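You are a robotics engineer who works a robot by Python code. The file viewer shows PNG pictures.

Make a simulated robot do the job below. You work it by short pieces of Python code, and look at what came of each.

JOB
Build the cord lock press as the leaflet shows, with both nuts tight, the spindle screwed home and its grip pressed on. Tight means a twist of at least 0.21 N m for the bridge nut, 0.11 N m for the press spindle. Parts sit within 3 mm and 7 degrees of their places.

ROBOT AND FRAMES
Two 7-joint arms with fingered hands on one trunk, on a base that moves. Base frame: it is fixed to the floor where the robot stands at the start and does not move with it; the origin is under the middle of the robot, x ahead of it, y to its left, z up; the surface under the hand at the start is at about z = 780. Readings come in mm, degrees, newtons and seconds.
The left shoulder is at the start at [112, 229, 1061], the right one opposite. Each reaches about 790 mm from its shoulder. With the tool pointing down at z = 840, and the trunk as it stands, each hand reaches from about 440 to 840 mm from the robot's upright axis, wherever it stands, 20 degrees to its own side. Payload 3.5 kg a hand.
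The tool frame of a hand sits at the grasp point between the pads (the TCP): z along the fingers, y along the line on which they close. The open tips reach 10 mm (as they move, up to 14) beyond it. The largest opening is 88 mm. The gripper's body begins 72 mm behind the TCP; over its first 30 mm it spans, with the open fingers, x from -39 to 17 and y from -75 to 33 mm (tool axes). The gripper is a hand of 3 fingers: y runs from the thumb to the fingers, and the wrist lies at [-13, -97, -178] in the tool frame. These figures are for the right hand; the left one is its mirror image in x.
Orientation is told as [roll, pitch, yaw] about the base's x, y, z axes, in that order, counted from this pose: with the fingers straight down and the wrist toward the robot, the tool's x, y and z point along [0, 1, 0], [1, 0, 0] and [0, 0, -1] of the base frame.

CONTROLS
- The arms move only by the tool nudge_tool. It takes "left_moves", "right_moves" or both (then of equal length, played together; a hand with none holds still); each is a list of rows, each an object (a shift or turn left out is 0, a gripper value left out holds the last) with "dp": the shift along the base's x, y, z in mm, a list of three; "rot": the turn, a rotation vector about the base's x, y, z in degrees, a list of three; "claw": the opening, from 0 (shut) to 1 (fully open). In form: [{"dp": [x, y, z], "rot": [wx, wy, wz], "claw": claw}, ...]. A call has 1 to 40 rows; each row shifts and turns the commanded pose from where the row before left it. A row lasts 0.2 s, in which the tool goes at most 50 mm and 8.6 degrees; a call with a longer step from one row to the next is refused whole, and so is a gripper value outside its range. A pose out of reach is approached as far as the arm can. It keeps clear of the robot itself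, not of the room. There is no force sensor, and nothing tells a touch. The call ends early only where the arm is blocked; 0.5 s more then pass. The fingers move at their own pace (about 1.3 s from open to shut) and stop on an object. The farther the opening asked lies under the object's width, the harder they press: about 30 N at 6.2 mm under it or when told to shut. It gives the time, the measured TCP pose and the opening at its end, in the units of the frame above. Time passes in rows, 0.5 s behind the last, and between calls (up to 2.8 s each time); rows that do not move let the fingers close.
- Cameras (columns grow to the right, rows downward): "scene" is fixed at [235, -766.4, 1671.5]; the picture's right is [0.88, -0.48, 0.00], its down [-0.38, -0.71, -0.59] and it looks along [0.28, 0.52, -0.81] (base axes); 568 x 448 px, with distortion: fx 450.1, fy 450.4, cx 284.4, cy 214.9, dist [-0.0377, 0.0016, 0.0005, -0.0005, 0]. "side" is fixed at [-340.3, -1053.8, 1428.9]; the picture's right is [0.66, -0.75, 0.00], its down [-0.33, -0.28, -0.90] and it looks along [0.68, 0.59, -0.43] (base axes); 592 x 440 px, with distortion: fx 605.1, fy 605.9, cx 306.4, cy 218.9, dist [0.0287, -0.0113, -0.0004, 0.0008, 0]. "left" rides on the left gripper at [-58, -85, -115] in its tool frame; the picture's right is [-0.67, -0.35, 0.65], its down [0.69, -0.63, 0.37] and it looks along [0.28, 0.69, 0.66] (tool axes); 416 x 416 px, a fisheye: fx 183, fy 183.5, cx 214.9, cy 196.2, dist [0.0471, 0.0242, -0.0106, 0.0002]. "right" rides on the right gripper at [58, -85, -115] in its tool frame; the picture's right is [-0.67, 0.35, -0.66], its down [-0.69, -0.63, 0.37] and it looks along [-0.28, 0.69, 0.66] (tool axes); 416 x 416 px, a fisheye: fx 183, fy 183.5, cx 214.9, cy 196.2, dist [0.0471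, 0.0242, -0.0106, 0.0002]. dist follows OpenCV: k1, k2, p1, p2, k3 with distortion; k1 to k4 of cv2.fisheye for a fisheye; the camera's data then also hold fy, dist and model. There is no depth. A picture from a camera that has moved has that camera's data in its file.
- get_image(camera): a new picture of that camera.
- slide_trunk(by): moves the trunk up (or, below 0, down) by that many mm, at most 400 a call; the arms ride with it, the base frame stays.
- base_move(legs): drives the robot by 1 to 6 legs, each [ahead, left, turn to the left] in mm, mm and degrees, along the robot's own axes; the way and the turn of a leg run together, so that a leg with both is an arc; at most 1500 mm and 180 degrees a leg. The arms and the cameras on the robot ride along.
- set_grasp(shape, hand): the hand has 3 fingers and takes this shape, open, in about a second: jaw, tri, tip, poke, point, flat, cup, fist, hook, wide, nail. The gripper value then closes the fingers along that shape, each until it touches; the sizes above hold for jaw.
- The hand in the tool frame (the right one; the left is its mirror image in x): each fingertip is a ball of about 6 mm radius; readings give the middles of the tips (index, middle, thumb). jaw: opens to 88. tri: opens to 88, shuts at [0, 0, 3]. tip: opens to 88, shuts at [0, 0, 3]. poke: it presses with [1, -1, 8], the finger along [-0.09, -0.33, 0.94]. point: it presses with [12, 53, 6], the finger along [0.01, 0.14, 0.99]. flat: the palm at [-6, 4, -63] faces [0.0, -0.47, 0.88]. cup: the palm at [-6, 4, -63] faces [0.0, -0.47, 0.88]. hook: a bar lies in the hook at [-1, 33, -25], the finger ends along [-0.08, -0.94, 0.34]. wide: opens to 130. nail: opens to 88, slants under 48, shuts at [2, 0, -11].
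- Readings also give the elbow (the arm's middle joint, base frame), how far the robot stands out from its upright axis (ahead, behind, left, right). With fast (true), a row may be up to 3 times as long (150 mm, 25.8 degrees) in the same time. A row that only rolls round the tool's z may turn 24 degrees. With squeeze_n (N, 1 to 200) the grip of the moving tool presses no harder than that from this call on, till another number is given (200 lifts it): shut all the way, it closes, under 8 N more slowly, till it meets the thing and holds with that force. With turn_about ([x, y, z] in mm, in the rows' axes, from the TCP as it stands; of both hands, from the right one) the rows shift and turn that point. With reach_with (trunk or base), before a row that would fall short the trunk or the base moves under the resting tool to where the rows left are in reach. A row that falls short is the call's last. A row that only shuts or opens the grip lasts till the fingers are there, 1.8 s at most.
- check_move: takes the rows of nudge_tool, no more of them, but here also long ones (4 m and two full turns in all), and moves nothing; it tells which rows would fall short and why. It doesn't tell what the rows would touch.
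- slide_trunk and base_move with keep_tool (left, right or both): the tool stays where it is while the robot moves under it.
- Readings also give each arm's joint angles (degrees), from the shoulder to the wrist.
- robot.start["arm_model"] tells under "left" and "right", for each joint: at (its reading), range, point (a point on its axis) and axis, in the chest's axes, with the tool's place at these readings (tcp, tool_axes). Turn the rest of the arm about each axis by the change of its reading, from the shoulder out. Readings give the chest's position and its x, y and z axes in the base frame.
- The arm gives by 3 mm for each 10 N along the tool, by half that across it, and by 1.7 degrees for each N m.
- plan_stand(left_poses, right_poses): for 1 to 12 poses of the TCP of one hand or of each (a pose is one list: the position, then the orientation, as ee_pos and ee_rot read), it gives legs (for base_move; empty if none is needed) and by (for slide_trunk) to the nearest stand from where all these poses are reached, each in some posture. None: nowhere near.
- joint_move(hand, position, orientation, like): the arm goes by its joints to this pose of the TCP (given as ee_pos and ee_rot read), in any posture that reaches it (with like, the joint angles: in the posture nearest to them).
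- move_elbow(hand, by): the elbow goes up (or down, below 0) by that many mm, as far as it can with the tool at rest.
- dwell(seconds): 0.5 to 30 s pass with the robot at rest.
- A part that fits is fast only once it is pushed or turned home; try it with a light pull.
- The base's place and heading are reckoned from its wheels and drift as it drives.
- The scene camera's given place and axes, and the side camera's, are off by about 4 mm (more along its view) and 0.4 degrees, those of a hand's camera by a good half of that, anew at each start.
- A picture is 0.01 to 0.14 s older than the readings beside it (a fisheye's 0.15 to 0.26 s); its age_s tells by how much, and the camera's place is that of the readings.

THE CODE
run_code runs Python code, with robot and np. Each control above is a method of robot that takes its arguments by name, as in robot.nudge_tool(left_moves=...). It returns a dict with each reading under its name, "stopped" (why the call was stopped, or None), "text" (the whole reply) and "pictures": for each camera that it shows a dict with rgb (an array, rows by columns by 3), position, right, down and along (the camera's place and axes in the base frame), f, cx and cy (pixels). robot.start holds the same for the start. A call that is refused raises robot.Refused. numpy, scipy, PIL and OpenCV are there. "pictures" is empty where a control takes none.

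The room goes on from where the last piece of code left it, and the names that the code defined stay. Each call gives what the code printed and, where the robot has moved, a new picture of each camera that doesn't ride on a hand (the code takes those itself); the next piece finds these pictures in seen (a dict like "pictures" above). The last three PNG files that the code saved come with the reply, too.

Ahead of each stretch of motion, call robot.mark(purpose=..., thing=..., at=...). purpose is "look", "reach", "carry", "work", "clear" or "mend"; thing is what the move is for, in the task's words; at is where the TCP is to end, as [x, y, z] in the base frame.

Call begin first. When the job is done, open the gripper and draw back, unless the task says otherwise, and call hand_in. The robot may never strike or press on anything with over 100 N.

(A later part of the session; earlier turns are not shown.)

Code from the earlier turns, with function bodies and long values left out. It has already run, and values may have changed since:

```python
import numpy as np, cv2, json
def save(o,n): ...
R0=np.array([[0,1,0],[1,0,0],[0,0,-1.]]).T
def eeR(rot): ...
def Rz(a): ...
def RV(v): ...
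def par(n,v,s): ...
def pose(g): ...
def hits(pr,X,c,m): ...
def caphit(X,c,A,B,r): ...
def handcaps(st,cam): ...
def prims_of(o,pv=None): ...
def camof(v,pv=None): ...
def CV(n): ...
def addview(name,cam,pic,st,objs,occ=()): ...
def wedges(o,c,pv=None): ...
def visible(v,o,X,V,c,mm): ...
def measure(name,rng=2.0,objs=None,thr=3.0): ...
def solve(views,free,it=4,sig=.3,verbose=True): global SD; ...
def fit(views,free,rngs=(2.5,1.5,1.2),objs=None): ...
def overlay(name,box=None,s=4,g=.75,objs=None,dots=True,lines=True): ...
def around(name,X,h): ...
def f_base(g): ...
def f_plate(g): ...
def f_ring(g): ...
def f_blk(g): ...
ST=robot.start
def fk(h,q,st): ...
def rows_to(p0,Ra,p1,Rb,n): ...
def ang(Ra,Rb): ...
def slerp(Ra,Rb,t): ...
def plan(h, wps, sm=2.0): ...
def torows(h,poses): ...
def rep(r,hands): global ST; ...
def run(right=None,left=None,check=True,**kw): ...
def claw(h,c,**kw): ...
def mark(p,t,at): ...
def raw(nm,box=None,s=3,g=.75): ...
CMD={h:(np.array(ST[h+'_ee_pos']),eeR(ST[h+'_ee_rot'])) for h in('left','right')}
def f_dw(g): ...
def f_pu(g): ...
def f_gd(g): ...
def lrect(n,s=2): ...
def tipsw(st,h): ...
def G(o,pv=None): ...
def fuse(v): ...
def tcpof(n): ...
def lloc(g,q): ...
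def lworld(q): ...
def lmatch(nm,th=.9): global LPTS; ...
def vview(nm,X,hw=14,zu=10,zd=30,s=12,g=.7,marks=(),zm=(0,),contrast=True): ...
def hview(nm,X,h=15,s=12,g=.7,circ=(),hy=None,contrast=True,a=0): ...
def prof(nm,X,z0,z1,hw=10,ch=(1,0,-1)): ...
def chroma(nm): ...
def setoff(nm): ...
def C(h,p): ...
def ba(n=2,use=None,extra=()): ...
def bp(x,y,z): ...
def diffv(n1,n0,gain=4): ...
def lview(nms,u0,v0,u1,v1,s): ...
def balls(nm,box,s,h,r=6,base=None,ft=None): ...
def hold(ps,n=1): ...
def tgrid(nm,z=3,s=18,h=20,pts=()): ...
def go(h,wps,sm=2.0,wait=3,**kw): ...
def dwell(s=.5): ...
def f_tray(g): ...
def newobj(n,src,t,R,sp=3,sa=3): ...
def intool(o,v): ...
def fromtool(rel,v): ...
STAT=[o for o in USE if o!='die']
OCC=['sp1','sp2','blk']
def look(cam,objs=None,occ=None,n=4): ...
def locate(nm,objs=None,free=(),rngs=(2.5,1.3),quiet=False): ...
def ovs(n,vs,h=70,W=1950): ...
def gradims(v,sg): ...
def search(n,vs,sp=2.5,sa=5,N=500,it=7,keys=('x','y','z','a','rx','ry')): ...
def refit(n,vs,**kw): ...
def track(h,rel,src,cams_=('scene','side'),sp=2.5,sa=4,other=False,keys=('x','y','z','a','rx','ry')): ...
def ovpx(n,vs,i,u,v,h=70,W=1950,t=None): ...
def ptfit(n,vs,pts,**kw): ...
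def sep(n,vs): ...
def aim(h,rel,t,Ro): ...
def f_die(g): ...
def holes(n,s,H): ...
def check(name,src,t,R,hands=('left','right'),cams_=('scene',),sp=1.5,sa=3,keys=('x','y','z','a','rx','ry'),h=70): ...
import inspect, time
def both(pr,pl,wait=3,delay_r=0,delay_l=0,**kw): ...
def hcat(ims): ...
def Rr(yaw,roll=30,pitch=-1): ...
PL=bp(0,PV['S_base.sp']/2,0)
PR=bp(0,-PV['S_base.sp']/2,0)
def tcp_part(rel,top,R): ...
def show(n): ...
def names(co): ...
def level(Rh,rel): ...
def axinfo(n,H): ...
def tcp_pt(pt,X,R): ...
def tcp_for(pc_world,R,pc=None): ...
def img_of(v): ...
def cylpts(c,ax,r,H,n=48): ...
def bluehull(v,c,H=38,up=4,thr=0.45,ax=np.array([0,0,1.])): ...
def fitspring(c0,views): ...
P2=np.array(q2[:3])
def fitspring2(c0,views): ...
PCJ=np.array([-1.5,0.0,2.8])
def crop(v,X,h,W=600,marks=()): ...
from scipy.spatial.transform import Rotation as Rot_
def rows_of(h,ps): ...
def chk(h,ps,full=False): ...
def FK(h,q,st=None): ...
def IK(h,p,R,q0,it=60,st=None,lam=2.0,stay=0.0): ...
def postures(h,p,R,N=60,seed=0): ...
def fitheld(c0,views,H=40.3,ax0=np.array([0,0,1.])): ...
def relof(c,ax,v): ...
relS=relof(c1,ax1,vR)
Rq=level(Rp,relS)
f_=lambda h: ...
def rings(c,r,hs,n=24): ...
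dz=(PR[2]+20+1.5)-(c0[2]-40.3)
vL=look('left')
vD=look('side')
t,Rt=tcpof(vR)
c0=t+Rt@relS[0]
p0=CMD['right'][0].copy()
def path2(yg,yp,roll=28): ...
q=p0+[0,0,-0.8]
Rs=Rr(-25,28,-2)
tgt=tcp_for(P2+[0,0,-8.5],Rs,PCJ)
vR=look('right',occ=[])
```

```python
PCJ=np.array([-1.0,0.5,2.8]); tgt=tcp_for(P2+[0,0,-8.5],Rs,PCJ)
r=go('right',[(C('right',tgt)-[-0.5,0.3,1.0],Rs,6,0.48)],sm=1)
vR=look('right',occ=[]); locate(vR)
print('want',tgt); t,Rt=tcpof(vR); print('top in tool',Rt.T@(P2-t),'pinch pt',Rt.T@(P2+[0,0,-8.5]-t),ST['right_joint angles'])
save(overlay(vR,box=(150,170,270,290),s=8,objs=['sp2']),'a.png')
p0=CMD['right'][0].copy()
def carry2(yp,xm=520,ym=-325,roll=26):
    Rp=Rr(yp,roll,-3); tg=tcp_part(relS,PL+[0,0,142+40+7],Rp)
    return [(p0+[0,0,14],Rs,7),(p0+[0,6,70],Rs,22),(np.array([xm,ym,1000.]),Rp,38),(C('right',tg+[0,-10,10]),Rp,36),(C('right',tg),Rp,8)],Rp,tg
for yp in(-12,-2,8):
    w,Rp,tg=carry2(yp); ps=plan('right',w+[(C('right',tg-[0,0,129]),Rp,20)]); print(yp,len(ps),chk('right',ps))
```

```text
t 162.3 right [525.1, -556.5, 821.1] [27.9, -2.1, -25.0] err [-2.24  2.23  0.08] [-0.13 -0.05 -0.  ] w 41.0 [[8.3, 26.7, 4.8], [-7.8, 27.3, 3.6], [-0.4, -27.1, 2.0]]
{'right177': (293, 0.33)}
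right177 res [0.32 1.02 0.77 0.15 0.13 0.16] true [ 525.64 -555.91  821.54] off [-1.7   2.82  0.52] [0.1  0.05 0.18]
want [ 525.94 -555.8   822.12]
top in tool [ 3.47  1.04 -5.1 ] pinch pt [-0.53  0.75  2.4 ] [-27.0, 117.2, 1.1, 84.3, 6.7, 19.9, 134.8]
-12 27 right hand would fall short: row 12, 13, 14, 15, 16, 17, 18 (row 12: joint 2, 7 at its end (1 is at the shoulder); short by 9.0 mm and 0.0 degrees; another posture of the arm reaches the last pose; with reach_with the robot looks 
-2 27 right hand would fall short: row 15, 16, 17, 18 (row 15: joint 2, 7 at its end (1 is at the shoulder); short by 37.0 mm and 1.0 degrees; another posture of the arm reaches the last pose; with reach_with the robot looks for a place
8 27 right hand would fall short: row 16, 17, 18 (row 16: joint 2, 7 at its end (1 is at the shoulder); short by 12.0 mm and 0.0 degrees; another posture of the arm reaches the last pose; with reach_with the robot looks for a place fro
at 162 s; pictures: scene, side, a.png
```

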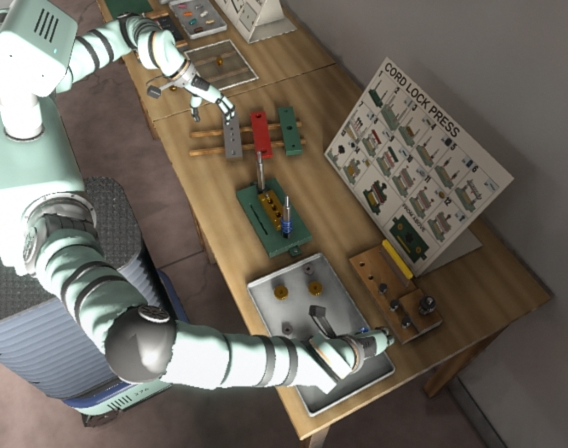

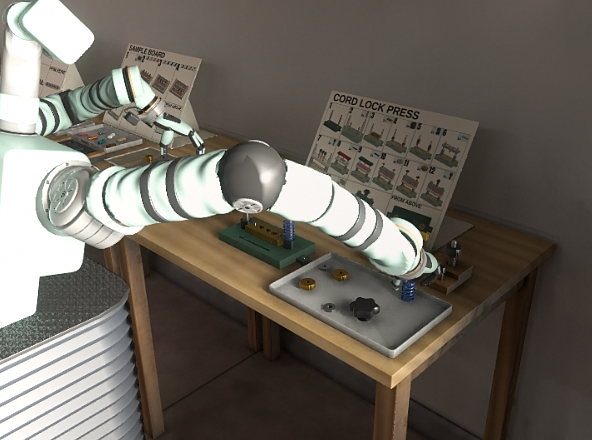

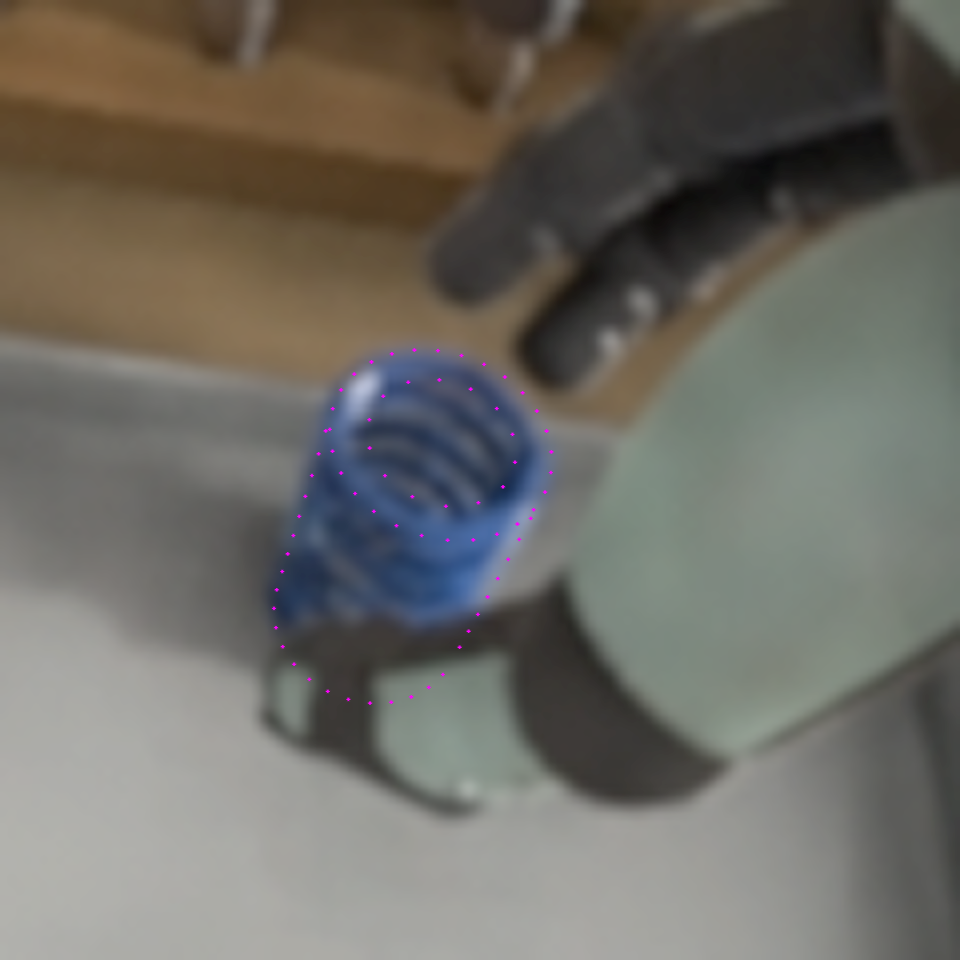

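```python
res=[]
for xm,ym,zm,ymid,yp in [(450,-300,990,-25,-2),(450,-300,960,0,-2),(440,-220,960,-2,-2),(440,-220,900,-2,-2),(580,-300,990,-2,-2),(570,-250,940,-2,-2),(520,-325,998,20,10),(520,-325,998,35,15),(520,-325,998,20,18),(450,-230,930,15,12),(570,-230,930,15,12)]:
    Rp=Rr(yp,26,-3); tg=tcp_part(relS,PL+[0,0,142+40+7],Rp)
    w=[(p0+[0,0,14],Rs,7),(p0+[0,6,50],Rs,22),(np.array([xm,ym,zm*1.]),Rr(ymid,27,-3),38),(C('right',tg+[(xm-518)*0.3,-10,8]),Rp,36),(C('right',tg),Rp,8),(C('right',tg-[0,0,129]),Rp,20)]
    ps=plan('right',w); print((xm,ym,zm,ymid,yp),len(ps),chk('right',ps)[:110])
# self motion
def selfmotion(h,p,R,q0,step=4,N=80):
    m=robot.start['arm_model'][h]; lo,hi=np.array(m['range']).T; out={}
    for sgn in(1,-1):
        q,_,pts=IK(h,p,R,q0); prev=None; L=[]
        for k in range(N):
            pp,RR,pts,axs=FK(h,q); J=np.concatenate([np.cross(axs,pp-pts),200*axs],1).T
            nv=np.linalg.svd(J)[2][-1]
            if prev is None: nv=nv*sgn*np.sign(nv[np.argmax(np.abs(nv))])
            elif nv@prev<0: nv=-nv
            prev=nv; qn=q+nv*step
            if (qn<lo).any() or (qn>hi).any(): break
            q,e,pts=IK(h,p,R,qn); L.append((q.copy(),pts[3].copy()))
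        out[sgn]=L
    return out[-1][::-1]+out[1]
t,Rt=tcpof(vR)
for q,el in selfmotion('right',t,Rt,ST['right_joint angles'],step=6)[::4]: print(np.round(q),np.round(el))
```

```text
(450, -300, 990, -25, -2) 28 right hand would fall short: row 10, 11, 12, 13, 17 (row 10: joint 2, 7 at its end (1 is at the shoulder); sho
(450, -300, 960, 0, -2) 28 right hand would fall short: row 14, 15, 16, 17, 18 (row 14: joint 2, 7 at its end (1 is at the shoulder); sho
(440, -220, 960, -2, -2) 28 right hand would fall short: row 14, 15, 16, 17 (row 14: joint 2, 7 at its end (1 is at the shoulder); short b
(440, -220, 900, -2, -2) 29 every row is in reach
(580, -300, 990, -2, -2) 28 right hand would fall short: row 14, 15, 16, 17, 18 (row 14: joint 2, 7 at its end (1 is at the shoulder); sho
(570, -250, 940, -2, -2) 27 right hand would fall short: row 14, 15, 16, 17 (row 14: joint 2, 7 at its end (1 is at the shoulder); short b
(520, -325, 998, 20, 10) 26 right hand would fall short: row 16, 17, 18 (row 16: joint 2, 7 at its end (1 is at the shoulder); short by 12
(520, -325, 998, 35, 15) 27 right hand would fall short: row 18, 19 (row 18: joint 2, 7 at its end (1 is at the shoulder); short by 11.0 m
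(520, -325, 998, 20, 18) 26 right hand would fall short: row 17, 18 (row 17: joint 2, 7 at its end (1 is at the shoulder); short by 6.0 mm
(450, -230, 930, 15, 12) 28 right hand would fall short: row 17, 18 (row 17: joint 2, 7 at its end (1 is at the shoulder); short by 22.0 m
(570, -230, 930, 15, 12) 27 right hand would fall short: row 16, 17, 18 (row 16: joint 2, 7 at its end (1 is at the shoulder); short by 13
[-63. 113.  42.  81. -15.  21. 151.] [ 160. -519. 1116.]
[-48. 114.  25.  82.  -8.  20. 146.] [ 163. -517. 1121.]
[-37. 117.  11.  82.   4.  20. 137.] [ 171. -512. 1129.]
[-33. 122.   1.  83.  25.  23. 120.] [ 188. -501. 1144.]
[-34. 128.  -5.  83.  42.  27. 106.] [ 207. -487. 1157.]
[-37. 136. -11.  82.  58.  35.  94.] [ 234. -465. 1167.]
[-43. 146. -19.  82.  70.  48.  86.] [ 271. -434. 1170.]
at 162 s; pictures: scene, side
```

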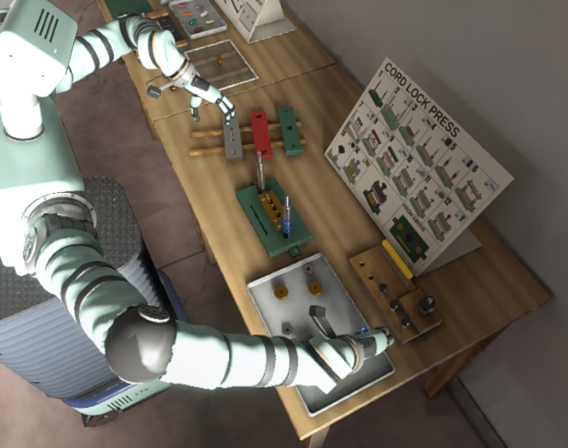

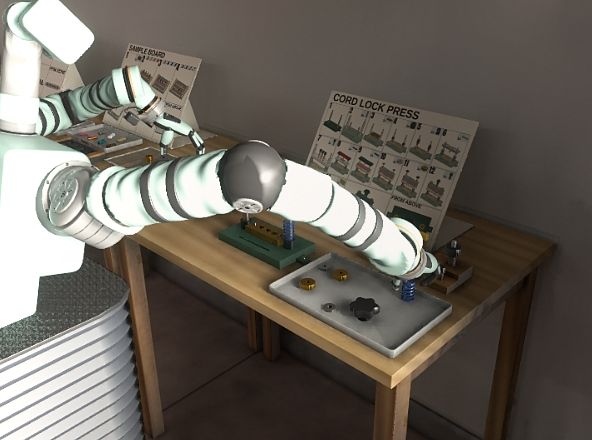

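```python
Rp=Rr(-2,26,-3); tg=tcp_part(relS,PL+[0,0,142+40+7],Rp)
for xm,ym,zm in[(432,-225,900),(432,-215,895),(425,-225,900)]:
    w=[(p0+[0,0,14],Rs,7),(p0+[0,6,50],Rs,22),(np.array([xm,ym,zm*1.]),Rr(-2,27,-3),38),(C('right',tg+[-26,-12,8]),Rp,34),(C('right',tg),Rp,9)]
    ps=plan('right',w+[(C('right',tg-[0,0,129]),Rp,20)]); tx=chk('right',ps); print(xm,ym,zm,tx[:100])
    if tx.startswith('every'): break
assert tx.startswith('every')
for p in ps[8:24]: print(np.round(p[0]),end='')
r=run(right=[[p0,Rs,0.13]]*3,squeeze_n=7)
vR=look('right',occ=[]); locate(vR); relS=intool('sp2',vR); print(relS[0])
save(overlay(vR,box=(150,170,270,290),s=8,objs=['sp2']),'b.png')
tips=np.array(ST['right_fingertips']); d=tips[1][1]-tips[2][1]; assert 27<d<34
OCC.remove('sp2')
mark('carry','second spring to the left post',tcp_part(relS,PL+[0,0,60],Rp))
r=go('right',w)
vR=look('right'); locate(vR); vL=look('left'); locate(vL); vD=look('side')
t,Rt=tcpof(vR); c0=t+Rt@relS[0]; print(c0, ST['right_joint angles'])
save(hcat([vview(v,PL+[0,0,149],hw=22,zu=48,zd=22,s=12,zm=(0,40)) for v in (vR,vL,vD)]),'a.png')
```

```text
432 -225 900 every row is in reach
[ 483. -400.  885.][ 472. -364.  888.][ 462. -328.  891.][ 452. -292.  894.][ 442. -257.  897.][ 439. -226.  907.][ 448. -202.  925.][ 462. -182.  947.][ 477. -161.  970.][ 489. -145.  986.][ 499. -136.  991.][ 507. -132.  989.][ 514. -129.  985.][ 518. -127.  973.][ 518. -127.  955.][ 518. -127.  935.]t 163.8 right [525.1, -556.6, 821.1] [28.1, -2.1, -24.9] err [-2.24  2.13  0.08] [ 0.05 -0.13  0.1 ] w 18.4 [[7.4, 13.8, 4.3], [-8.1, 13.1, 2.1], [0.1, -16.7, 2.1]]
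{'right178': (298, 0.32)}
right178 res [0.3  0.97 0.42 0.11 0.15 0.09] true [ 525.67 -555.88  821.19] off [-1.67  2.85  0.17] [0.15 0.03 0.16]
[ 3.6   1.03 -5.43]
t 169.8 right [516.2, -126.3, 987.3] [25.9, -2.8, -2.2] err [-2.04  0.87  1.59] [-0.09  0.2  -0.21] w 17.9 [[7.0, 14.0, 2.4], [-8.1, 13.1, 2.1], [0.1, -16.7, 2.1]]
{'right179': (719, 0.26)}
right179 res [-0.65  0.58 -0.34 -0.   -0.09  0.12] true [ 515.44 -125.6   986.46] off [-2.8   1.57  0.75] [-0.06  0.   -0.08]
{'left180': (751, 0.19)}
left180 res [-0.21 -0.26  0.38  0.05  0.06  0.01] true [469.38  31.92 938.32] off [-0.62  1.92  3.32] [ 0.08 -0.04  0.04]
[ 516.17 -124.77  992.96] [-9.7, 146.3, 35.1, 122.8, 94.6, -27.4, 102.4]
at 170 s; pictures: scene, side, b.png, a.png
```

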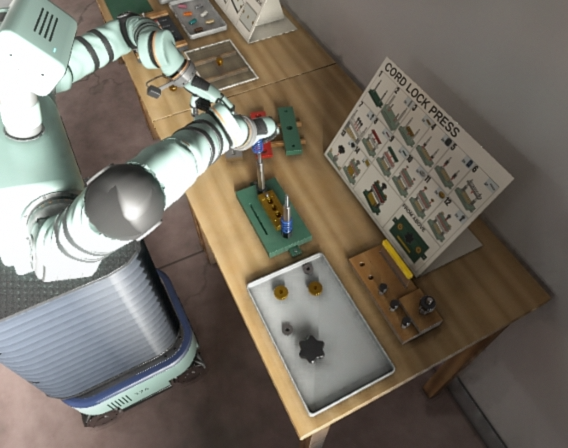

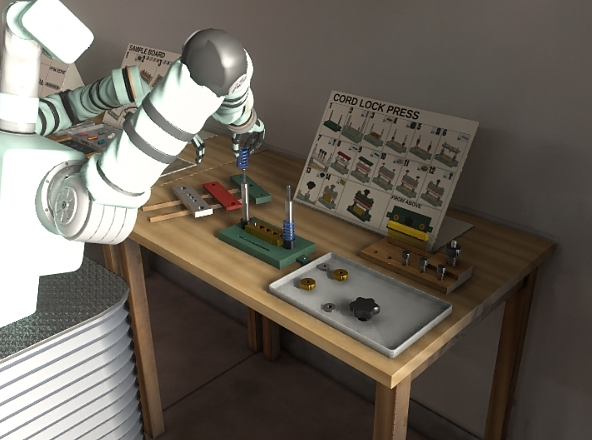

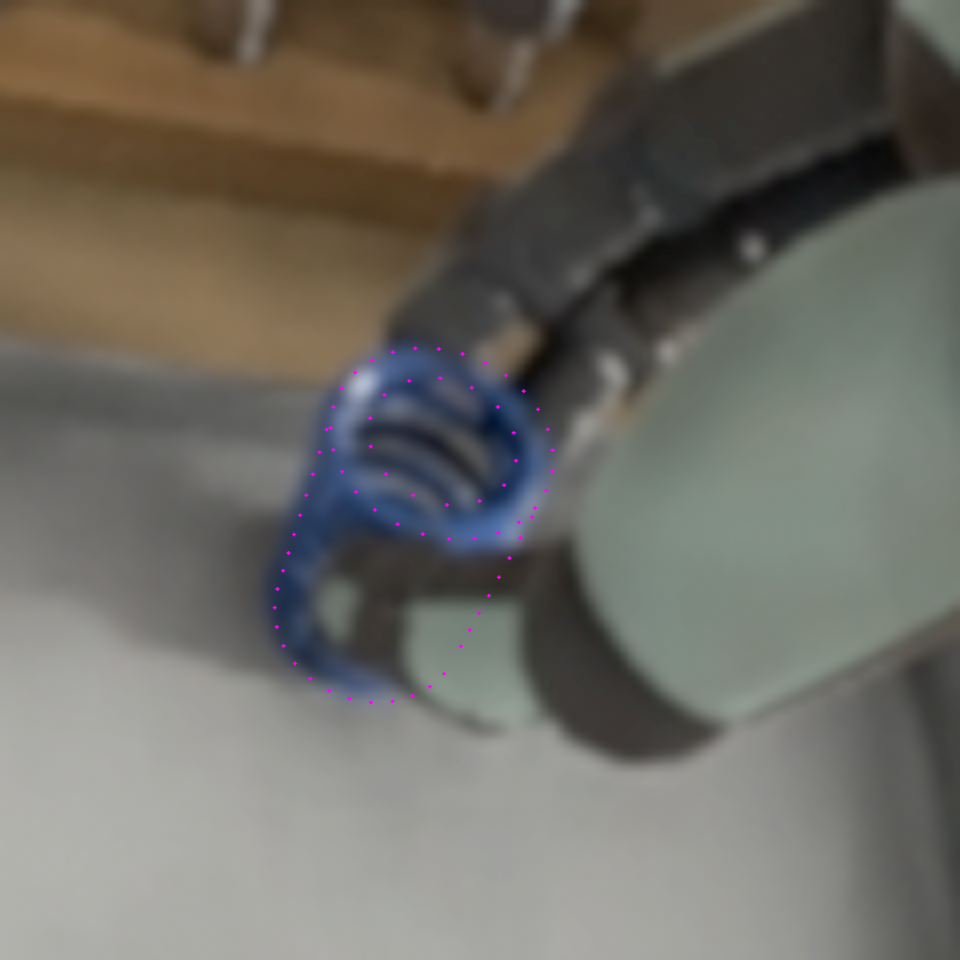

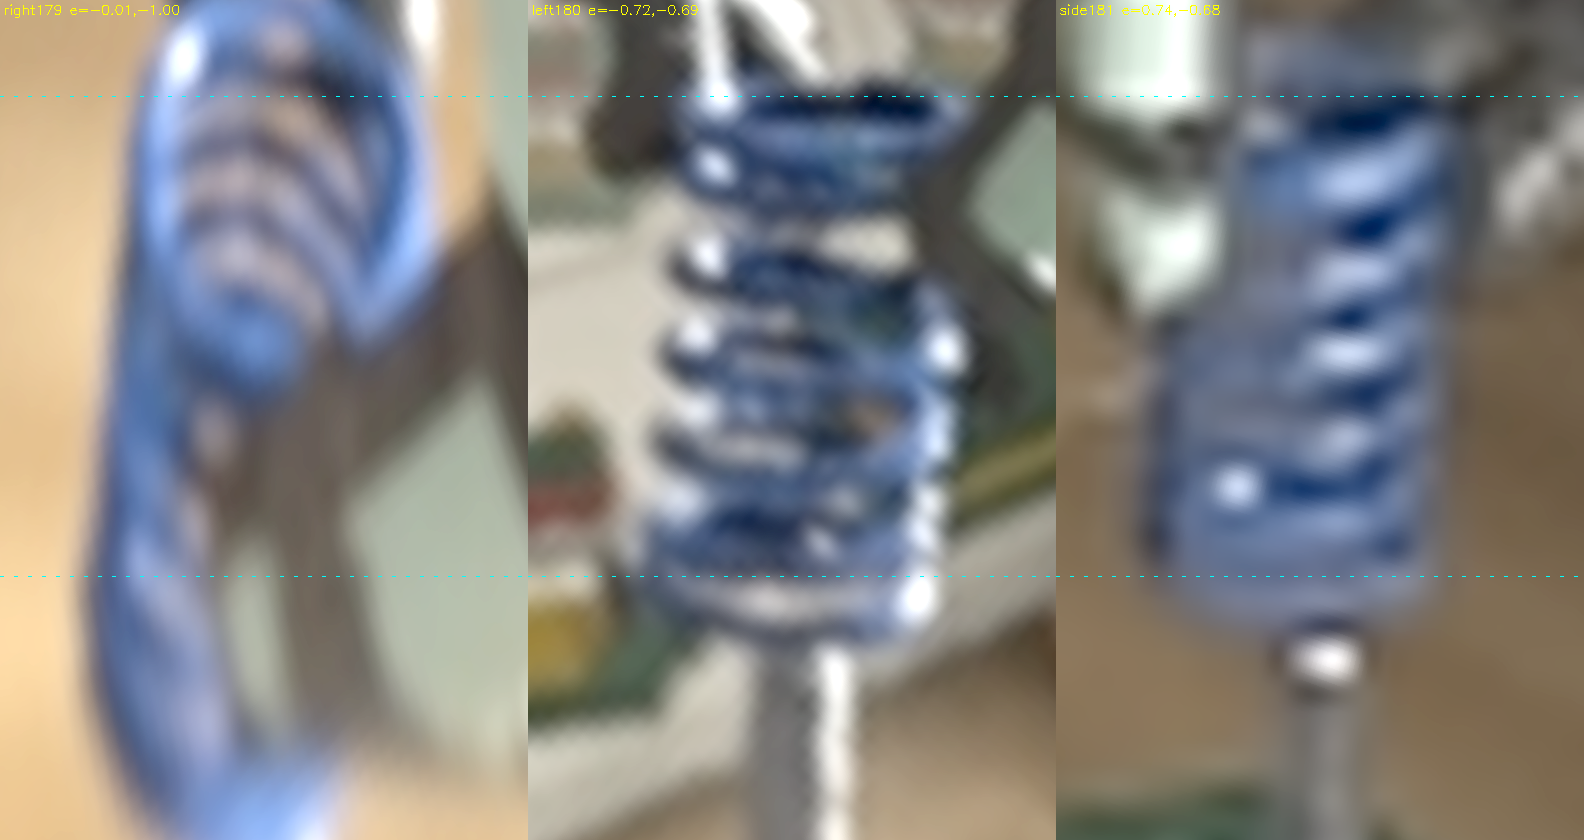

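```python
c1=PL+np.array([-1.65,-2.3,149+40]); b1=PL+np.array([-1.25,2.6,149]); ax1=(c1-b1)/np.linalg.norm(c1-b1)
relS=relof(c1,ax1,vR)
Rq=level(Rp,relS); bot=relS[0]-36*relS[1][:,2]
f_=lambda h: C('right',tcp_pt(bot,PL+[0,0,h+4.3],Rq))-[0.8,0.6,0]
r=go('right',[(f_(145),Rq,2.5,None,3),(f_(113),Rq,8)],sm=1)
vR=look('right'); locate(vR); vL=look('left'); locate(vL); vD=look('side')
t,Rt=tcpof(vR); c0=t+Rt@relS[0]; print(c0, ST['right_joint angles'])
save(hcat([vview(v,PL+[0,0,113],hw=22,zu=48,zd=22,s=12,zm=(0,40)) for v in (vR,vL,vD)]),'a.png')
```

```text
t 172.1 right [516.9, -124.5, 951.7] [19.1, -2.5, -1.7] err [-2.13  1.75  1.58] [ 0.17  0.16 -0.04] w 17.7 [[7.7, 13.8, 2.9], [-8.1, 13.1, 2.1], [-0.3, -15.8, 1.5]]
{'right182': (737, 0.26)}
right182 res [-0.73  0.4   0.25 -0.01 -0.02  0.01] true [ 516.3  -124.58  951.24] off [-2.73  1.66  1.12] [ 0.26  0.12 -0.04]
{'left183': (676, 0.21)}
left183 res [-0.49 -0.42  0.49  0.04  0.04  0.01] true [469.21  31.91 938.43] off [-0.79  1.91  3.43] [ 0.07 -0.06  0.04]
[ 517.58 -123.44  957.55] [-25.6, 144.4, 50.6, 122.5, 87.9, -42.3, 109.4]
at 172 s; pictures: scene, side, a.png
```

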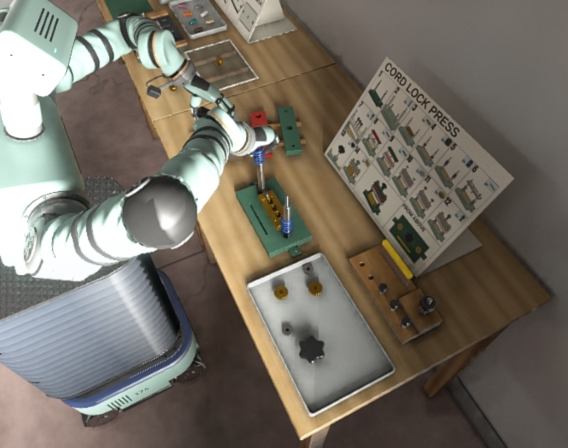

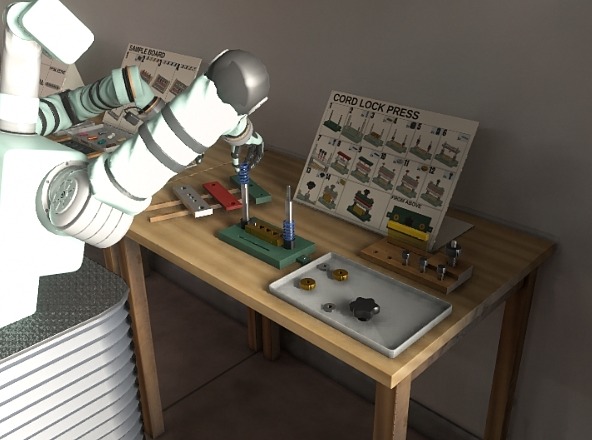

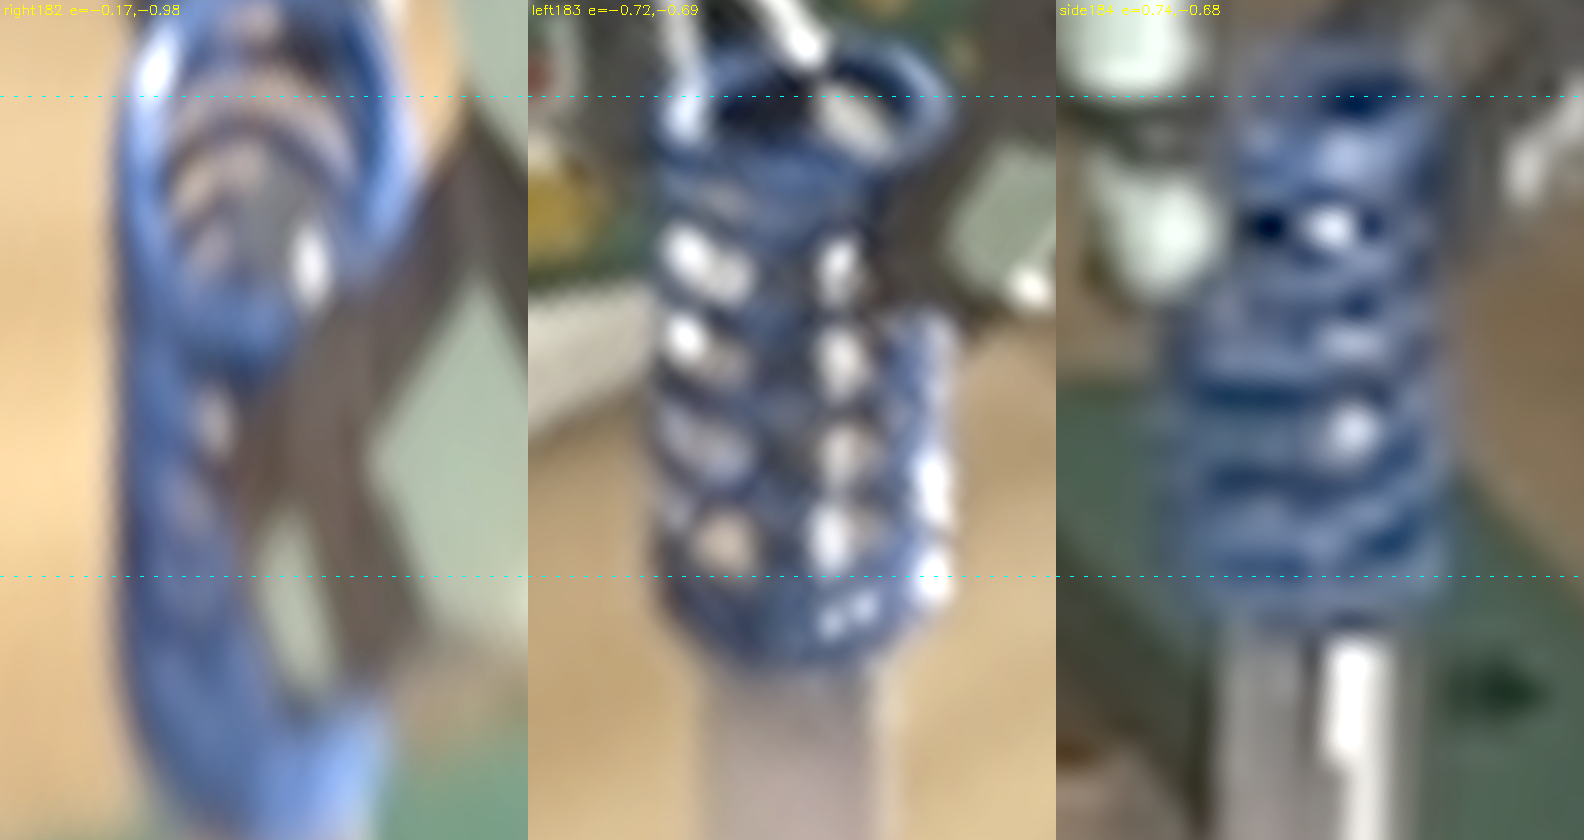

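```python
p0=CMD['right'][0].copy()
q=p0+[0.6,-0.2,0]
dz=(PL[2]+20+1.0)-(c0[2]-40.3); print(dz)
Rq2=RV([6,0,0])@Rq
pc=relS[0]-8.5*relS[1][:,2]; sh=Rq@pc-Rq2@pc
r=go('right',[(q+[0,0,-1],Rq,1.5),(q+[0,0,-16],Rq,4),(q+sh+[0,0,-55],Rq2,12),(q+sh+[0,0,dz+10],Rq2,13),(q+sh+[0,0,dz],Rq2,5)],sm=1)
vR=look('right'); locate(vR); vL=look('left'); locate(vL); vD=look('side')
t,Rt=tcpof(vR); c0=t+Rt@relS[0]; print(c0, ST['right_joint angles'])
save(hcat([vview(v,PL+[0,0,20],hw=25,zu=55,zd=25,s=10,zm=(0,40)) for v in (vR,vL,vD)]),'a.png')
```

```text
-92.37481014202194
t 175.4 right [516.4, -124.9, 857.2] [25.0, -2.3, -2.0] err [-3.23  1.77 -0.41] [ 0.07  0.17 -0.08] w 17.9 [[8.1, 15.2, 4.0], [-8.1, 13.1, 2.1], [-0.3, -15.8, 1.5]]
{'right185': (601, 0.18)}
right185 res [ 0.34  1.1   0.33  0.08 -0.09  0.1 ] true [ 517.64 -124.    857.56] off [-1.99  2.67 -0.05] [0.2  0.09 0.02]
{'left186': (429, 0.15)}
left186 res [-0.17 -0.35  0.25  0.05  0.07  0.03] true [469.44  31.59 938.29] off [-0.56  1.59  3.29] [ 0.09 -0.03  0.05]
[ 518.91 -123.52  863.96] [-51.5, 143.6, 59.4, 123.5, 53.7, -39.6, 130.8]
at 175 s; pictures: scene, side, a.png
```

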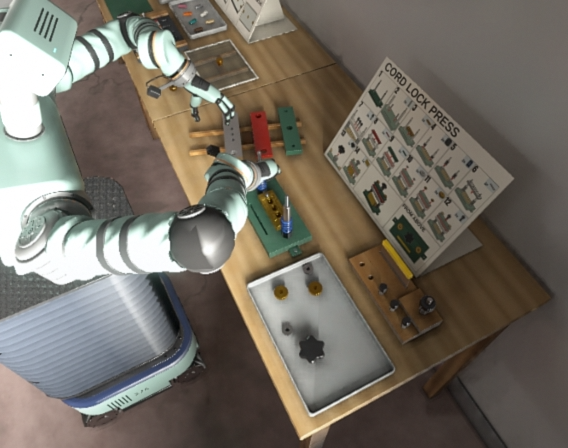

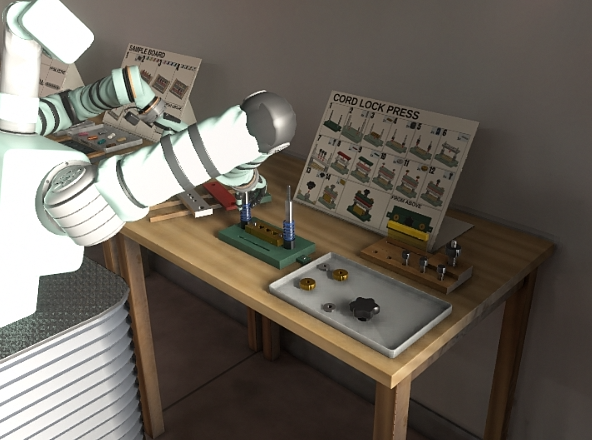

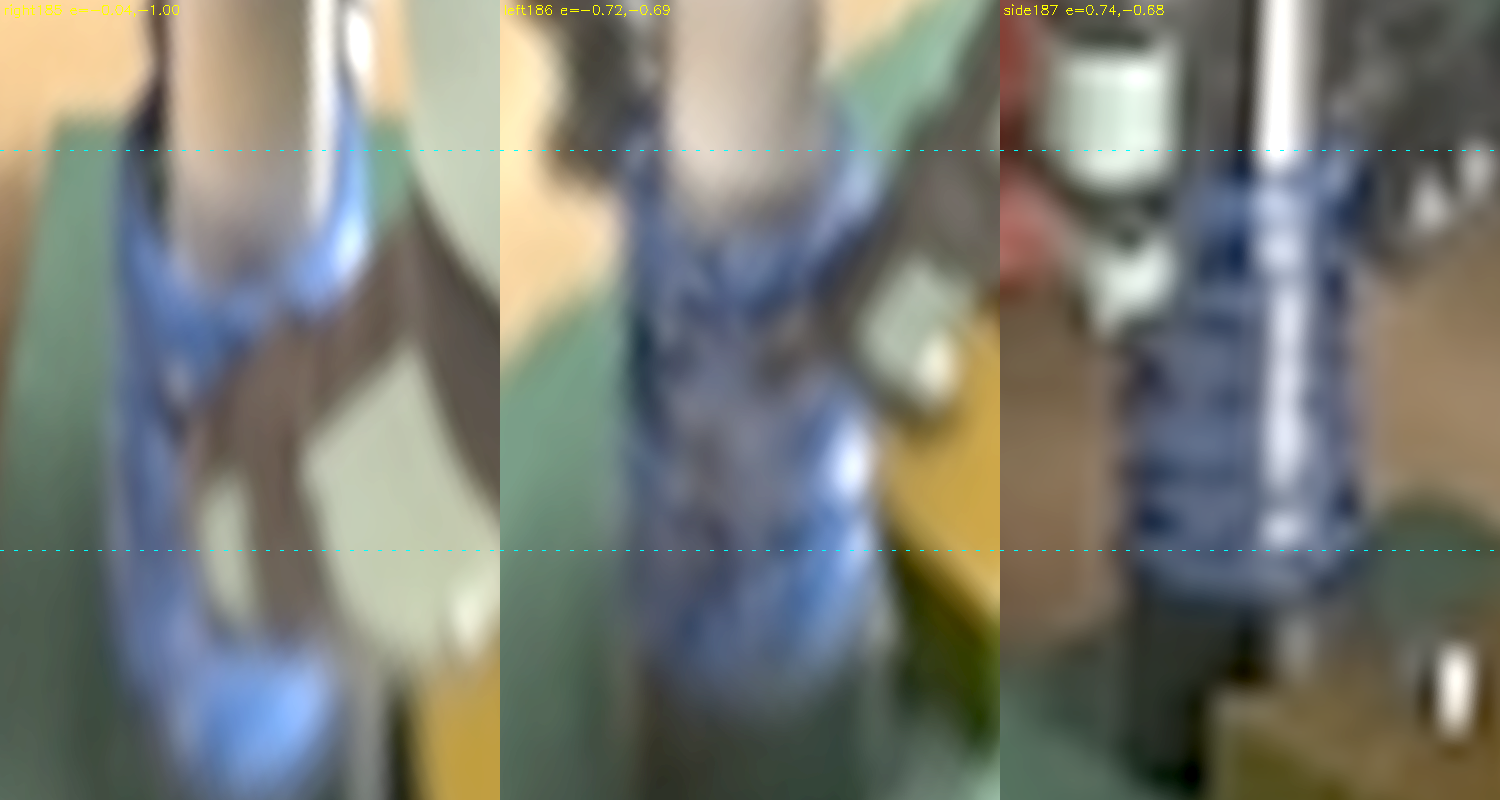

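```python
p0=CMD['right'][0].copy()
RW=Rr(52,0,-3); PW=np.array([548,-432,905.])
cands={
'up':[(p0+[0,-6,25],Rq2,16,0.48),(np.array([516,-140,965.]),Rq2,34,0.48),(np.array([505,-290,975.]),Rr(15,15,-3),40,0.48),(PW,RW,36,0.48)],
'front':[(p0+[-3,-30,14],Rq2,14,0.48),(np.array([450,-165,890.]),Rq2,30,0.48),(np.array([428,-240,900.]),Rr(0,18,-3),36,0.48),(np.array([450,-350,905.]),Rr(18,8,-3),36,0.48),(PW,RW,36,0.48)]}
for k,w in cands.items():
    ps=plan('right',w); print(k,len(ps),chk('right',ps))
tG,RG=pose(G('grey')); print(tG)
RLg=Rz(G('grey')['a'])@eeR([0,0,0]); RLb=Rz(-2.23)@eeR([0,0,0])
B0=bp(0,0,0)
ps=plan('left',[(tG+[0,0,40],RLg,40),(tG+[0,0,-6],RLg,30),(tG+[0,-5,60],RLg,30),(np.array([520,-60,980.]),RLb,40),(B0+[0,0,172],RLb,40),(B0+[0,0,67],RLb,20)])
print(len(ps),chk('left',ps)); print(ST['left_joint angles'])
for mg,q,el in postures('right',PW,RW,60)[:14]: print(round(mg),np.round(q),np.round(el))
```

```text
up 16 right hand would fall short: row 16 (row 16: joint 1, 5 at its end (1 is at the shoulder); short by 8.0 mm and 2.0 degrees; another posture of the arm reaches the last pose; with reach_with the robot looks for a place from which t
front 17 right hand would fall short: row 17 (row 17: joint 1, 5 at its end (1 is at the shoulder); short by 7.0 mm and 2.0 degrees; another posture of the arm reaches the last pose; with reach_with the robot looks for a place from which t
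[535.9   94.77 810.16]
23 left hand would fall short: row 18, 19, 20, 21, 22, 23 (row 18: the arm would meet the other arm; short by 10.0 mm and 0.0 degrees; the last pose is in reach with the trunk moved by 150.0 mm; with reach_with the robot looks for a 
[88.6, 49.4, -46.2, 126.4, 100.1, -108.6, 89.6]
62 [ 42.  82.  -7.  82. -98.  93. 106.] [ 215. -519. 1003.]
62 [  42.   80.   -4.   82. -102.   96.  106.] [ 218. -517.  993.]
57 [ 47.  90. -22.  82. -83.  83. 106.] [ 207. -523. 1042.]
56 [ 48.  91. -23.  82. -83.  82. 106.] [ 207. -523. 1044.]
54 [ 51.  93. -29.  82. -78.  79. 106.] [ 206. -522. 1055.]
48 [ 73.  99. -61.  83. -64.  71. 103.] [ 206. -517. 1094.]
37 [  43.   67.   11.   82. -127.  115.   99.] [ 241. -495.  942.]
26 [  48.   54.   24.   82.  128. -138.    7.] [ 274. -457.  904.]
17 [  47.   57.   20.   82. -147.  131.   89.] [ 264. -469.  913.]
15 [132.  33. 132.  83.  52. 111.  13.] [ 388. -276. 1179.]
13 [ 60.  96. -43.  83. 151. -75. -34.] [ 205. -520. 1076.]
12 [  52.   48.   30.   82.  130. -152.   17.] [ 292. -435.  892.]
9 [  48.   54.   23.   82. -155.  137.   84.] [ 272. -459.  905.]
8 [  52.   46.   31.   82.  132. -156.   19.] [ 296. -430.  890.]
at 175 s; pictures: scene, side
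```

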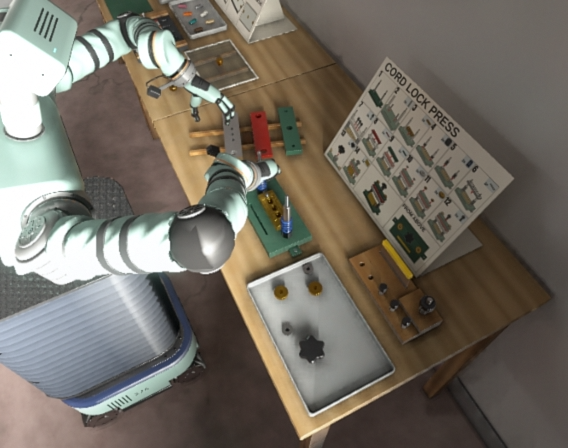

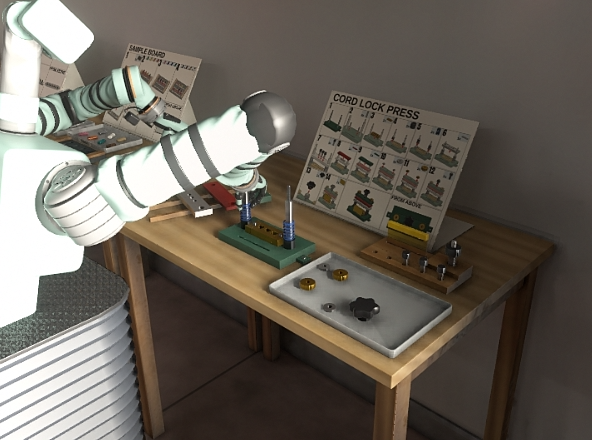

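```python
import copy
def IKm(h,p,R,q0,st,nit=6):
    m=robot.start['arm_model'][h]; lo,hi=np.array(m['range']).T
    q,e,pts=IK(h,p,R,q0,st=st,it=25)
    for _ in range(nit):
        if e>0.5: break
        pp,RR,pts,axs=FK(h,q,st); J=np.concatenate([np.cross(axs,pp-pts),200*axs],1).T
        nv=np.linalg.svd(J)[2][-1]
        gr=(1/(q-lo+3)**2-1/(hi-q+3)**2); s_=np.clip(2000*(gr@nv),-3,3)
        if abs(s_)<0.2: break
        q2,e2,p2=IK(h,p,R,np.clip(q+nv*s_,lo,hi),st=st,it=10)
        if e2<0.5: q,e,pts=q2,e2,p2
    return q,e,pts
def yawrange(h,p,q0,y0,st):
    out=[]
    for sg in(-1,1):
        q=np.array(q0); y=y0
        while abs(y-y0)<260:
            q2,e,pts=IKm(h,p,Rr(y+sg*10,0,0),q,st,nit=3)
            if e>0.5 or np.abs(q2-q).max()>45: break
            q=q2; y+=sg*10
        out.append((y,np.round(q)))
    return out
def walk(h,a,b,q,st,n=14):
    for k in range(1,n+1):
        f=k/n; p=a[0]*(1-f)+b[0]*f; y=a[1]*(1-f)+b[1]*f
        q,e,pts=IKm(h,p,Rr(y,0,0),q,st,nit=3)
        if e>0.5: return None,None
    return q,pts
t0=time.time()
for dz in(0,120):
    st=dict(ST); st['chest position']=list(np.array(ST['chest position'])+[0,0,dz])
    for nm,q0 in(('A',[45,85,-12,82,-92,88,106]),('B',[55,75,-15,82,140,-100,-20])):
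        q,e,_=IKm('right',PW,Rr(52,0,0),q0,st)
        for pn,P_ in(('R',PR+[0,0,138]),('L',PL+[0,0,138]),('C',B0+[0,0,150])):
            q1_,pts=walk('right',(PW,52),(P_,10),q,st)
            if q1_ is None: print(dz,nm,pn,'fail'); continue
            print(dz,nm,pn,np.round(q1_),np.round(pts[3]),yawrange('right',P_,q1_,10,st))
print(time.time()-t0)
```

```text
0 A R [  53.   61.   -3.  124. -164.  128.  171.] [ 284. -466.  937.] [(10, array([  53.,   61.,   -3.,  124., -164.,  128.,  171.])), (270, array([ 138.,   64., -117.,  107., -123.,  123.,  -75.]))]
0 A L fail
0 A C fail
0 B R [ 64.  86. -27. 125. 102. -93.  74.] [ 245. -508. 1048.] [(-90, array([ 157.,   51., -145.,  106.,  142.,  -95.,  171.])), (100, array([  69.,   69.,  -25.,   91.,  157., -120.,  -17.]))]
0 B L [  89.   63.  -49.  124.  100. -110.  102.] [ 355. -421. 1046.] [(-90, array([ 158.,   26., -143.,   93.,  163.,  -94.,  170.])), (120, array([  84.,   50.,  -37.,   86.,  157., -125.,  -17.]))]
0 B C [  80.   75.  -39.  126.  103. -104.   90.] [ 305. -470. 1049.] [(-90, array([ 159.,   38., -144.,  101.,  153.,  -95.,  171.])), (110, array([  79.,   61.,  -32.,   90.,  159., -123.,  -15.]))]
120 A R fail
120 A L fail
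120 A C fail
120 B R [ 44.  75. -25. 126.  79. -85.  72.] [ 232. -505. 1084.] [(-50, array([  76.,   69.,  -60.,  124.,  102., -136.,  167.])), (140, array([  74.,   62.,  -49.,   80.,  163., -132.,  -55.]))]
120 B L [  65.   53.  -44.  125.   77. -109.   97.] [ 333. -415. 1047.] [(-90, array([ 146.,   16., -147.,   93.,  154.,  -76.,  172.])), (160, array([  88.,   43.,  -61.,   73.,  164., -134.,  -57.]))]
120 B C [ 57.  66. -35. 128.  80. -99.  86.] [ 288. -468. 1071.] [(-80, array([ 147.,   32., -146.,  107.,  132.,  -72.,  171.])), (140, array([  77.,   54.,  -47.,   82.,  160., -130.,  -47.]))]
2.1920652389526367
at 175 s; pictures: none, as the robot has not moved
```

```python
qB,e,pts=IKm('right',PW,RW,[55,75,-15,82,140,-100,-20],ST); print(np.round(qB),e,np.round(pts[3]))
def follow(h,ps,q,st=None):
    st=st or ST
    for p,R_,c in ps:
        q,e,pts=IK(h,p,R_,q,st=st,it=25)
    return q,e,pts
for Ps,Rs_ in[(np.array([425,-250,905.]),Rr(0,18,-3)),(np.array([440,-360,915.]),Rr(10,12,-3)),(np.array([480,-400,930.]),Rr(20,8,-3))]:
    w=[(p0+[-3,-30,14],Rq2,14,0.48),(np.array([450,-165,890.]),Rq2,30,0.48),(np.array([428,-240,900.]),Rr(0,18,-3),36,0.48),(Ps,Rs_,36,0.48)]
    ps=plan('right',w); print(chk('right',ps))
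    qs,e,pts=follow('right',ps,ST['right_joint angles']); print(np.round(qs),e)
    for f in np.linspace(0,1,9):
        pp,RR,pts,_=FK('right',qs*(1-f)+qB*f); print('   ',np.round(pp),np.round(RR[:,2],1),'wrist',np.round(pts[6]),'elbow',np.round(pts[3]))
```

```text
[ 42.  81.  -6.  82. 137. -94. -18.] 0.11800231056895427 [ 216. -518. 1000.]
every row is in reach
[-34. 105.  52. 141.  83. -53.  88.] 0.00015903460916888434
    [ 425. -250.  905.] [ 0.   0.3 -0.9] wrist [ 355. -303. 1025.] elbow [ 129. -526. 1113.]
    [ 453. -301.  913.] [ 0.1  0.2 -1. ] wrist [ 380. -341. 1036.] elbow [ 122. -531. 1099.]
    [ 472. -347.  918.] [ 0.1  0.1 -1. ] wrist [ 401. -378. 1045.] elbow [ 120. -535. 1083.]
    [ 484. -384.  919.] [ 0.   0.1 -1. ] wrist [ 418. -412. 1049.] elbow [ 124. -537. 1065.]
    [ 494. -412.  917.] [-0.  0. -1.] wrist [ 435. -442. 1050.] elbow [ 133. -538. 1047.]
    [ 504. -430.  912.] [-0.  0. -1.] wrist [ 451. -466. 1047.] elbow [ 147. -537. 1030.]
    [ 515. -439.  908.] [-0.  0. -1.] wrist [ 470. -483. 1042.] elbow [ 166. -533. 1016.]
    [ 530. -439.  905.] [-0.  0. -1.] wrist [ 491. -493. 1038.] elbow [ 190. -527. 1006.]
    [ 548. -432.  905.] [ 0.  0. -1.] wrist [ 514. -496. 1035.] elbow [ 216. -518. 1000.]
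every row is in reach
[-35.  93.  55. 124. 111. -57.  38.] 0.1276680004325499
    [ 440. -360.  915.] [ 0.   0.2 -1. ] wrist [ 378. -412. 1040.] elbow [  79. -537. 1075.]
    [ 452. -386.  915.] [ 0.   0.2 -1. ] wrist [ 390. -435. 1041.] elbow [  85. -539. 1059.]
    [ 464. -407.  912.] [ 0.   0.2 -1. ] wrist [ 404. -456. 1039.] elbow [  95. -541. 1044.]
    [ 475. -422.  909.] [ 0.   0.1 -1. ] wrist [ 418. -473. 1037.] elbow [ 108. -541. 1029.]
    [ 487. -433.  905.] [-0.   0.1 -1. ] wrist [ 435. -486. 1033.] elbow [ 125. -539. 1017.]
    [ 501. -438.  901.] [-0.   0.1 -1. ] wrist [ 453. -495. 1030.] elbow [ 145. -537. 1007.]
    [ 515. -440.  900.] [-0.   0.1 -1. ] wrist [ 472. -499. 1029.] elbow [ 167. -532. 1001.]
    [ 531. -437.  901.] [ 0.   0.1 -1. ] wrist [ 493. -499. 1030.] elbow [ 191. -526.  998.]
    [ 548. -432.  905.] [ 0.  0. -1.] wrist [ 514. -496. 1035.] elbow [ 216. -518. 1000.]
every row is in reach
[-32. 100.  51. 108. 128. -58.  12.] 0.15298938529547776
    [ 480. -400.  930.] [ 0.   0.1 -1. ] wrist [ 424. -453. 1057.] elbow [ 112. -532. 1098.]
    [ 483. -423.  932.] [ 0.   0.1 -1. ] wrist [ 426. -475. 1059.] elbow [ 111. -535. 1083.]
    [ 486. -442.  930.] [ 0.   0.1 -1. ] wrist [ 429. -493. 1058.] elbow [ 114. -538. 1067.]
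    [ 491. -454.  926.] [ 0.   0.1 -1. ] wrist [ 435. -506. 1054.] elbow [ 121. -539. 1051.]
    [ 498. -460.  920.] [ 0.   0.1 -1. ] wrist [ 445. -515. 1048.] elbow [ 132. -539. 1036.]
    [ 507. -461.  914.] [ 0.   0.1 -1. ] wrist [ 458. -518. 1042.] elbow [ 148. -537. 1022.]
    [ 519. -456.  908.] [ 0.   0.1 -1. ] wrist [ 474. -516. 1037.] elbow [ 168. -533. 1011.]
    [ 533. -446.  905.] [ 0.   0.1 -1. ] wrist [ 493. -508. 1034.] elbow [ 191. -527. 1003.]
    [ 548. -432.  905.] [ 0.  0. -1.] wrist [ 514. -496. 1035.] elbow [ 216. -518. 1000.]
at 175 s; pictures: scene, side
```

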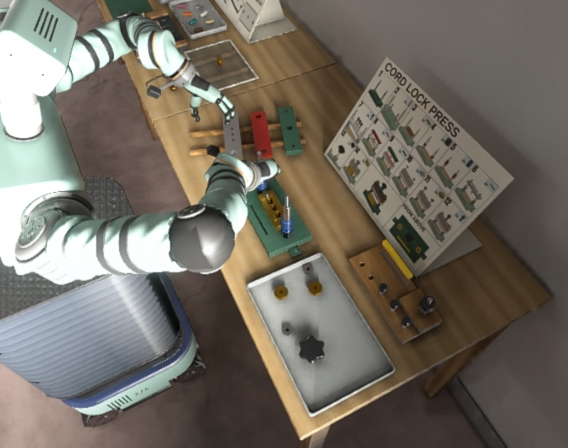

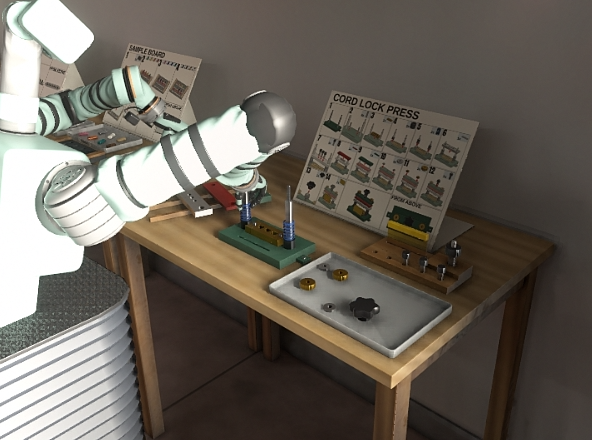

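```python
mark('clear','second spring',p0)
r=run(right=[[p0,Rq2,0.48]]*2)
PCL=np.array([-0.3,0,2.6])
tgL=tG+[0,0,-8]-RLg@PCL; print(tgL)
mark('reach','grey plate',tgL)
pr=plan('right',[(p0+[-3,-30,14],Rq2,14,0.48),(np.array([450,-165,890.]),Rq2,30,0.48),(np.array([428,-240,900.]),Rr(0,18,-3),36,0.48),(np.array([440,-360,915.]),Rr(10,12,-3),36,0.48)])
pl=plan('left',[(C('left',tgL+[-4,-4,50]),RLg,16,0.68),(C('left',tgL+[0,0,24]),RLg,9,0.68)])
r=both(pr,pl,wait=0)
mark('reach','first punch',PW)
def rpy(R): return [float(x) for x in Rot_.from_matrix(R@R0.T).as_euler('xyz',degrees=True)]
print(np.abs(eeR(rpy(RW))-RW).max())
r=robot.joint_move(hand='right',position=[float(x) for x in PW],orientation=rpy(RW),like=[float(x) for x in qB])
CMD['right']=(PW.copy(),RW.copy()); rep(r,['right','left']); print(r['stopped'],ST['right_joint angles'],ST['right_elbow'])
vL=look('left'); locate(vL); print('want',tgL+[0,0,24])
vR=look('right'); locate(vR)
save(overlay(vL,s=4),'a.png'); save(overlay(vR,s=4),'b.png')
```

```text
t 177.0 right [516.3, -124.4, 857.3] [25.0, -2.3, -2.0] err [-3.33  2.27 -0.31] [ 0.07  0.17 -0.08] w 41.8 [[6.6, 27.2, 4.2], [-9.1, 26.1, 1.5], [-0.2, -27.8, 2.0]]
[536.01  95.05 804.76]
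t 180.1 right [437.5, -360.2, 914.8] [12.0, -2.9, 10.1] err [-2.5 -0.2 -0.2] [-0.02  0.1   0.1 ] w 41.9 [[6.6, 27.2, 4.2], [-9.1, 26.1, 1.5], [-0.2, -27.8, 2.0]]
t 180.1 left [535.1, 92.8, 826.7] [-0.2, -0.1, -20.6] err [-1.47 -0.66  1.23] [-0.22 -0.02  0.09] w 58.9 [[-5.7, 36.7, 2.8], [10.7, 36.5, 2.4], [0.0, -36.6, 2.2]]
1.5265566588595902e-16
t 183.0 right [547.7, -431.0, 903.3] [0.1, -3.0, 51.9] err [-0.3  1.  -1.7] [ 0.06  0.08 -0.09] w 41.9 [[6.6, 27.2, 4.2], [-9.1, 26.1, 1.5], [-0.2, -27.8, 2.0]]
t 183.0 left [535.0, 93.0, 826.7] [-0.2, -0.1, -20.6] err [-1.57 -0.46  1.23] [-0.22 -0.02  0.09] w 59.1 [[-5.7, 36.7, 2.8], [10.7, 36.5, 2.4], [0.0, -36.6, 2.2]]
None [41.0, 81.1, -4.7, 83.1, 136.3, -94.0, -16.6] [214.3, -521.8, 999.8]
{'left188': (342, 0.16)}
left188 res [ 0.32  0.15  0.44  0.03  0.06 -0.04] true [535.62  93.12 827.61] off [-0.95 -0.35  2.13] [-0.25  0.08  0.1 ]
want [536.01  95.05 828.76]
{'right189': (790, 0.25)}
right189 res [ 0.55 -1.63  0.44  0.04 -0.08 -0.07] true [ 548.85 -432.16  904.43] off [ 0.85 -0.16 -0.57] [ 0.14  0.03 -0.11]
at 183 s; pictures: scene, side, a.png, b.png
```

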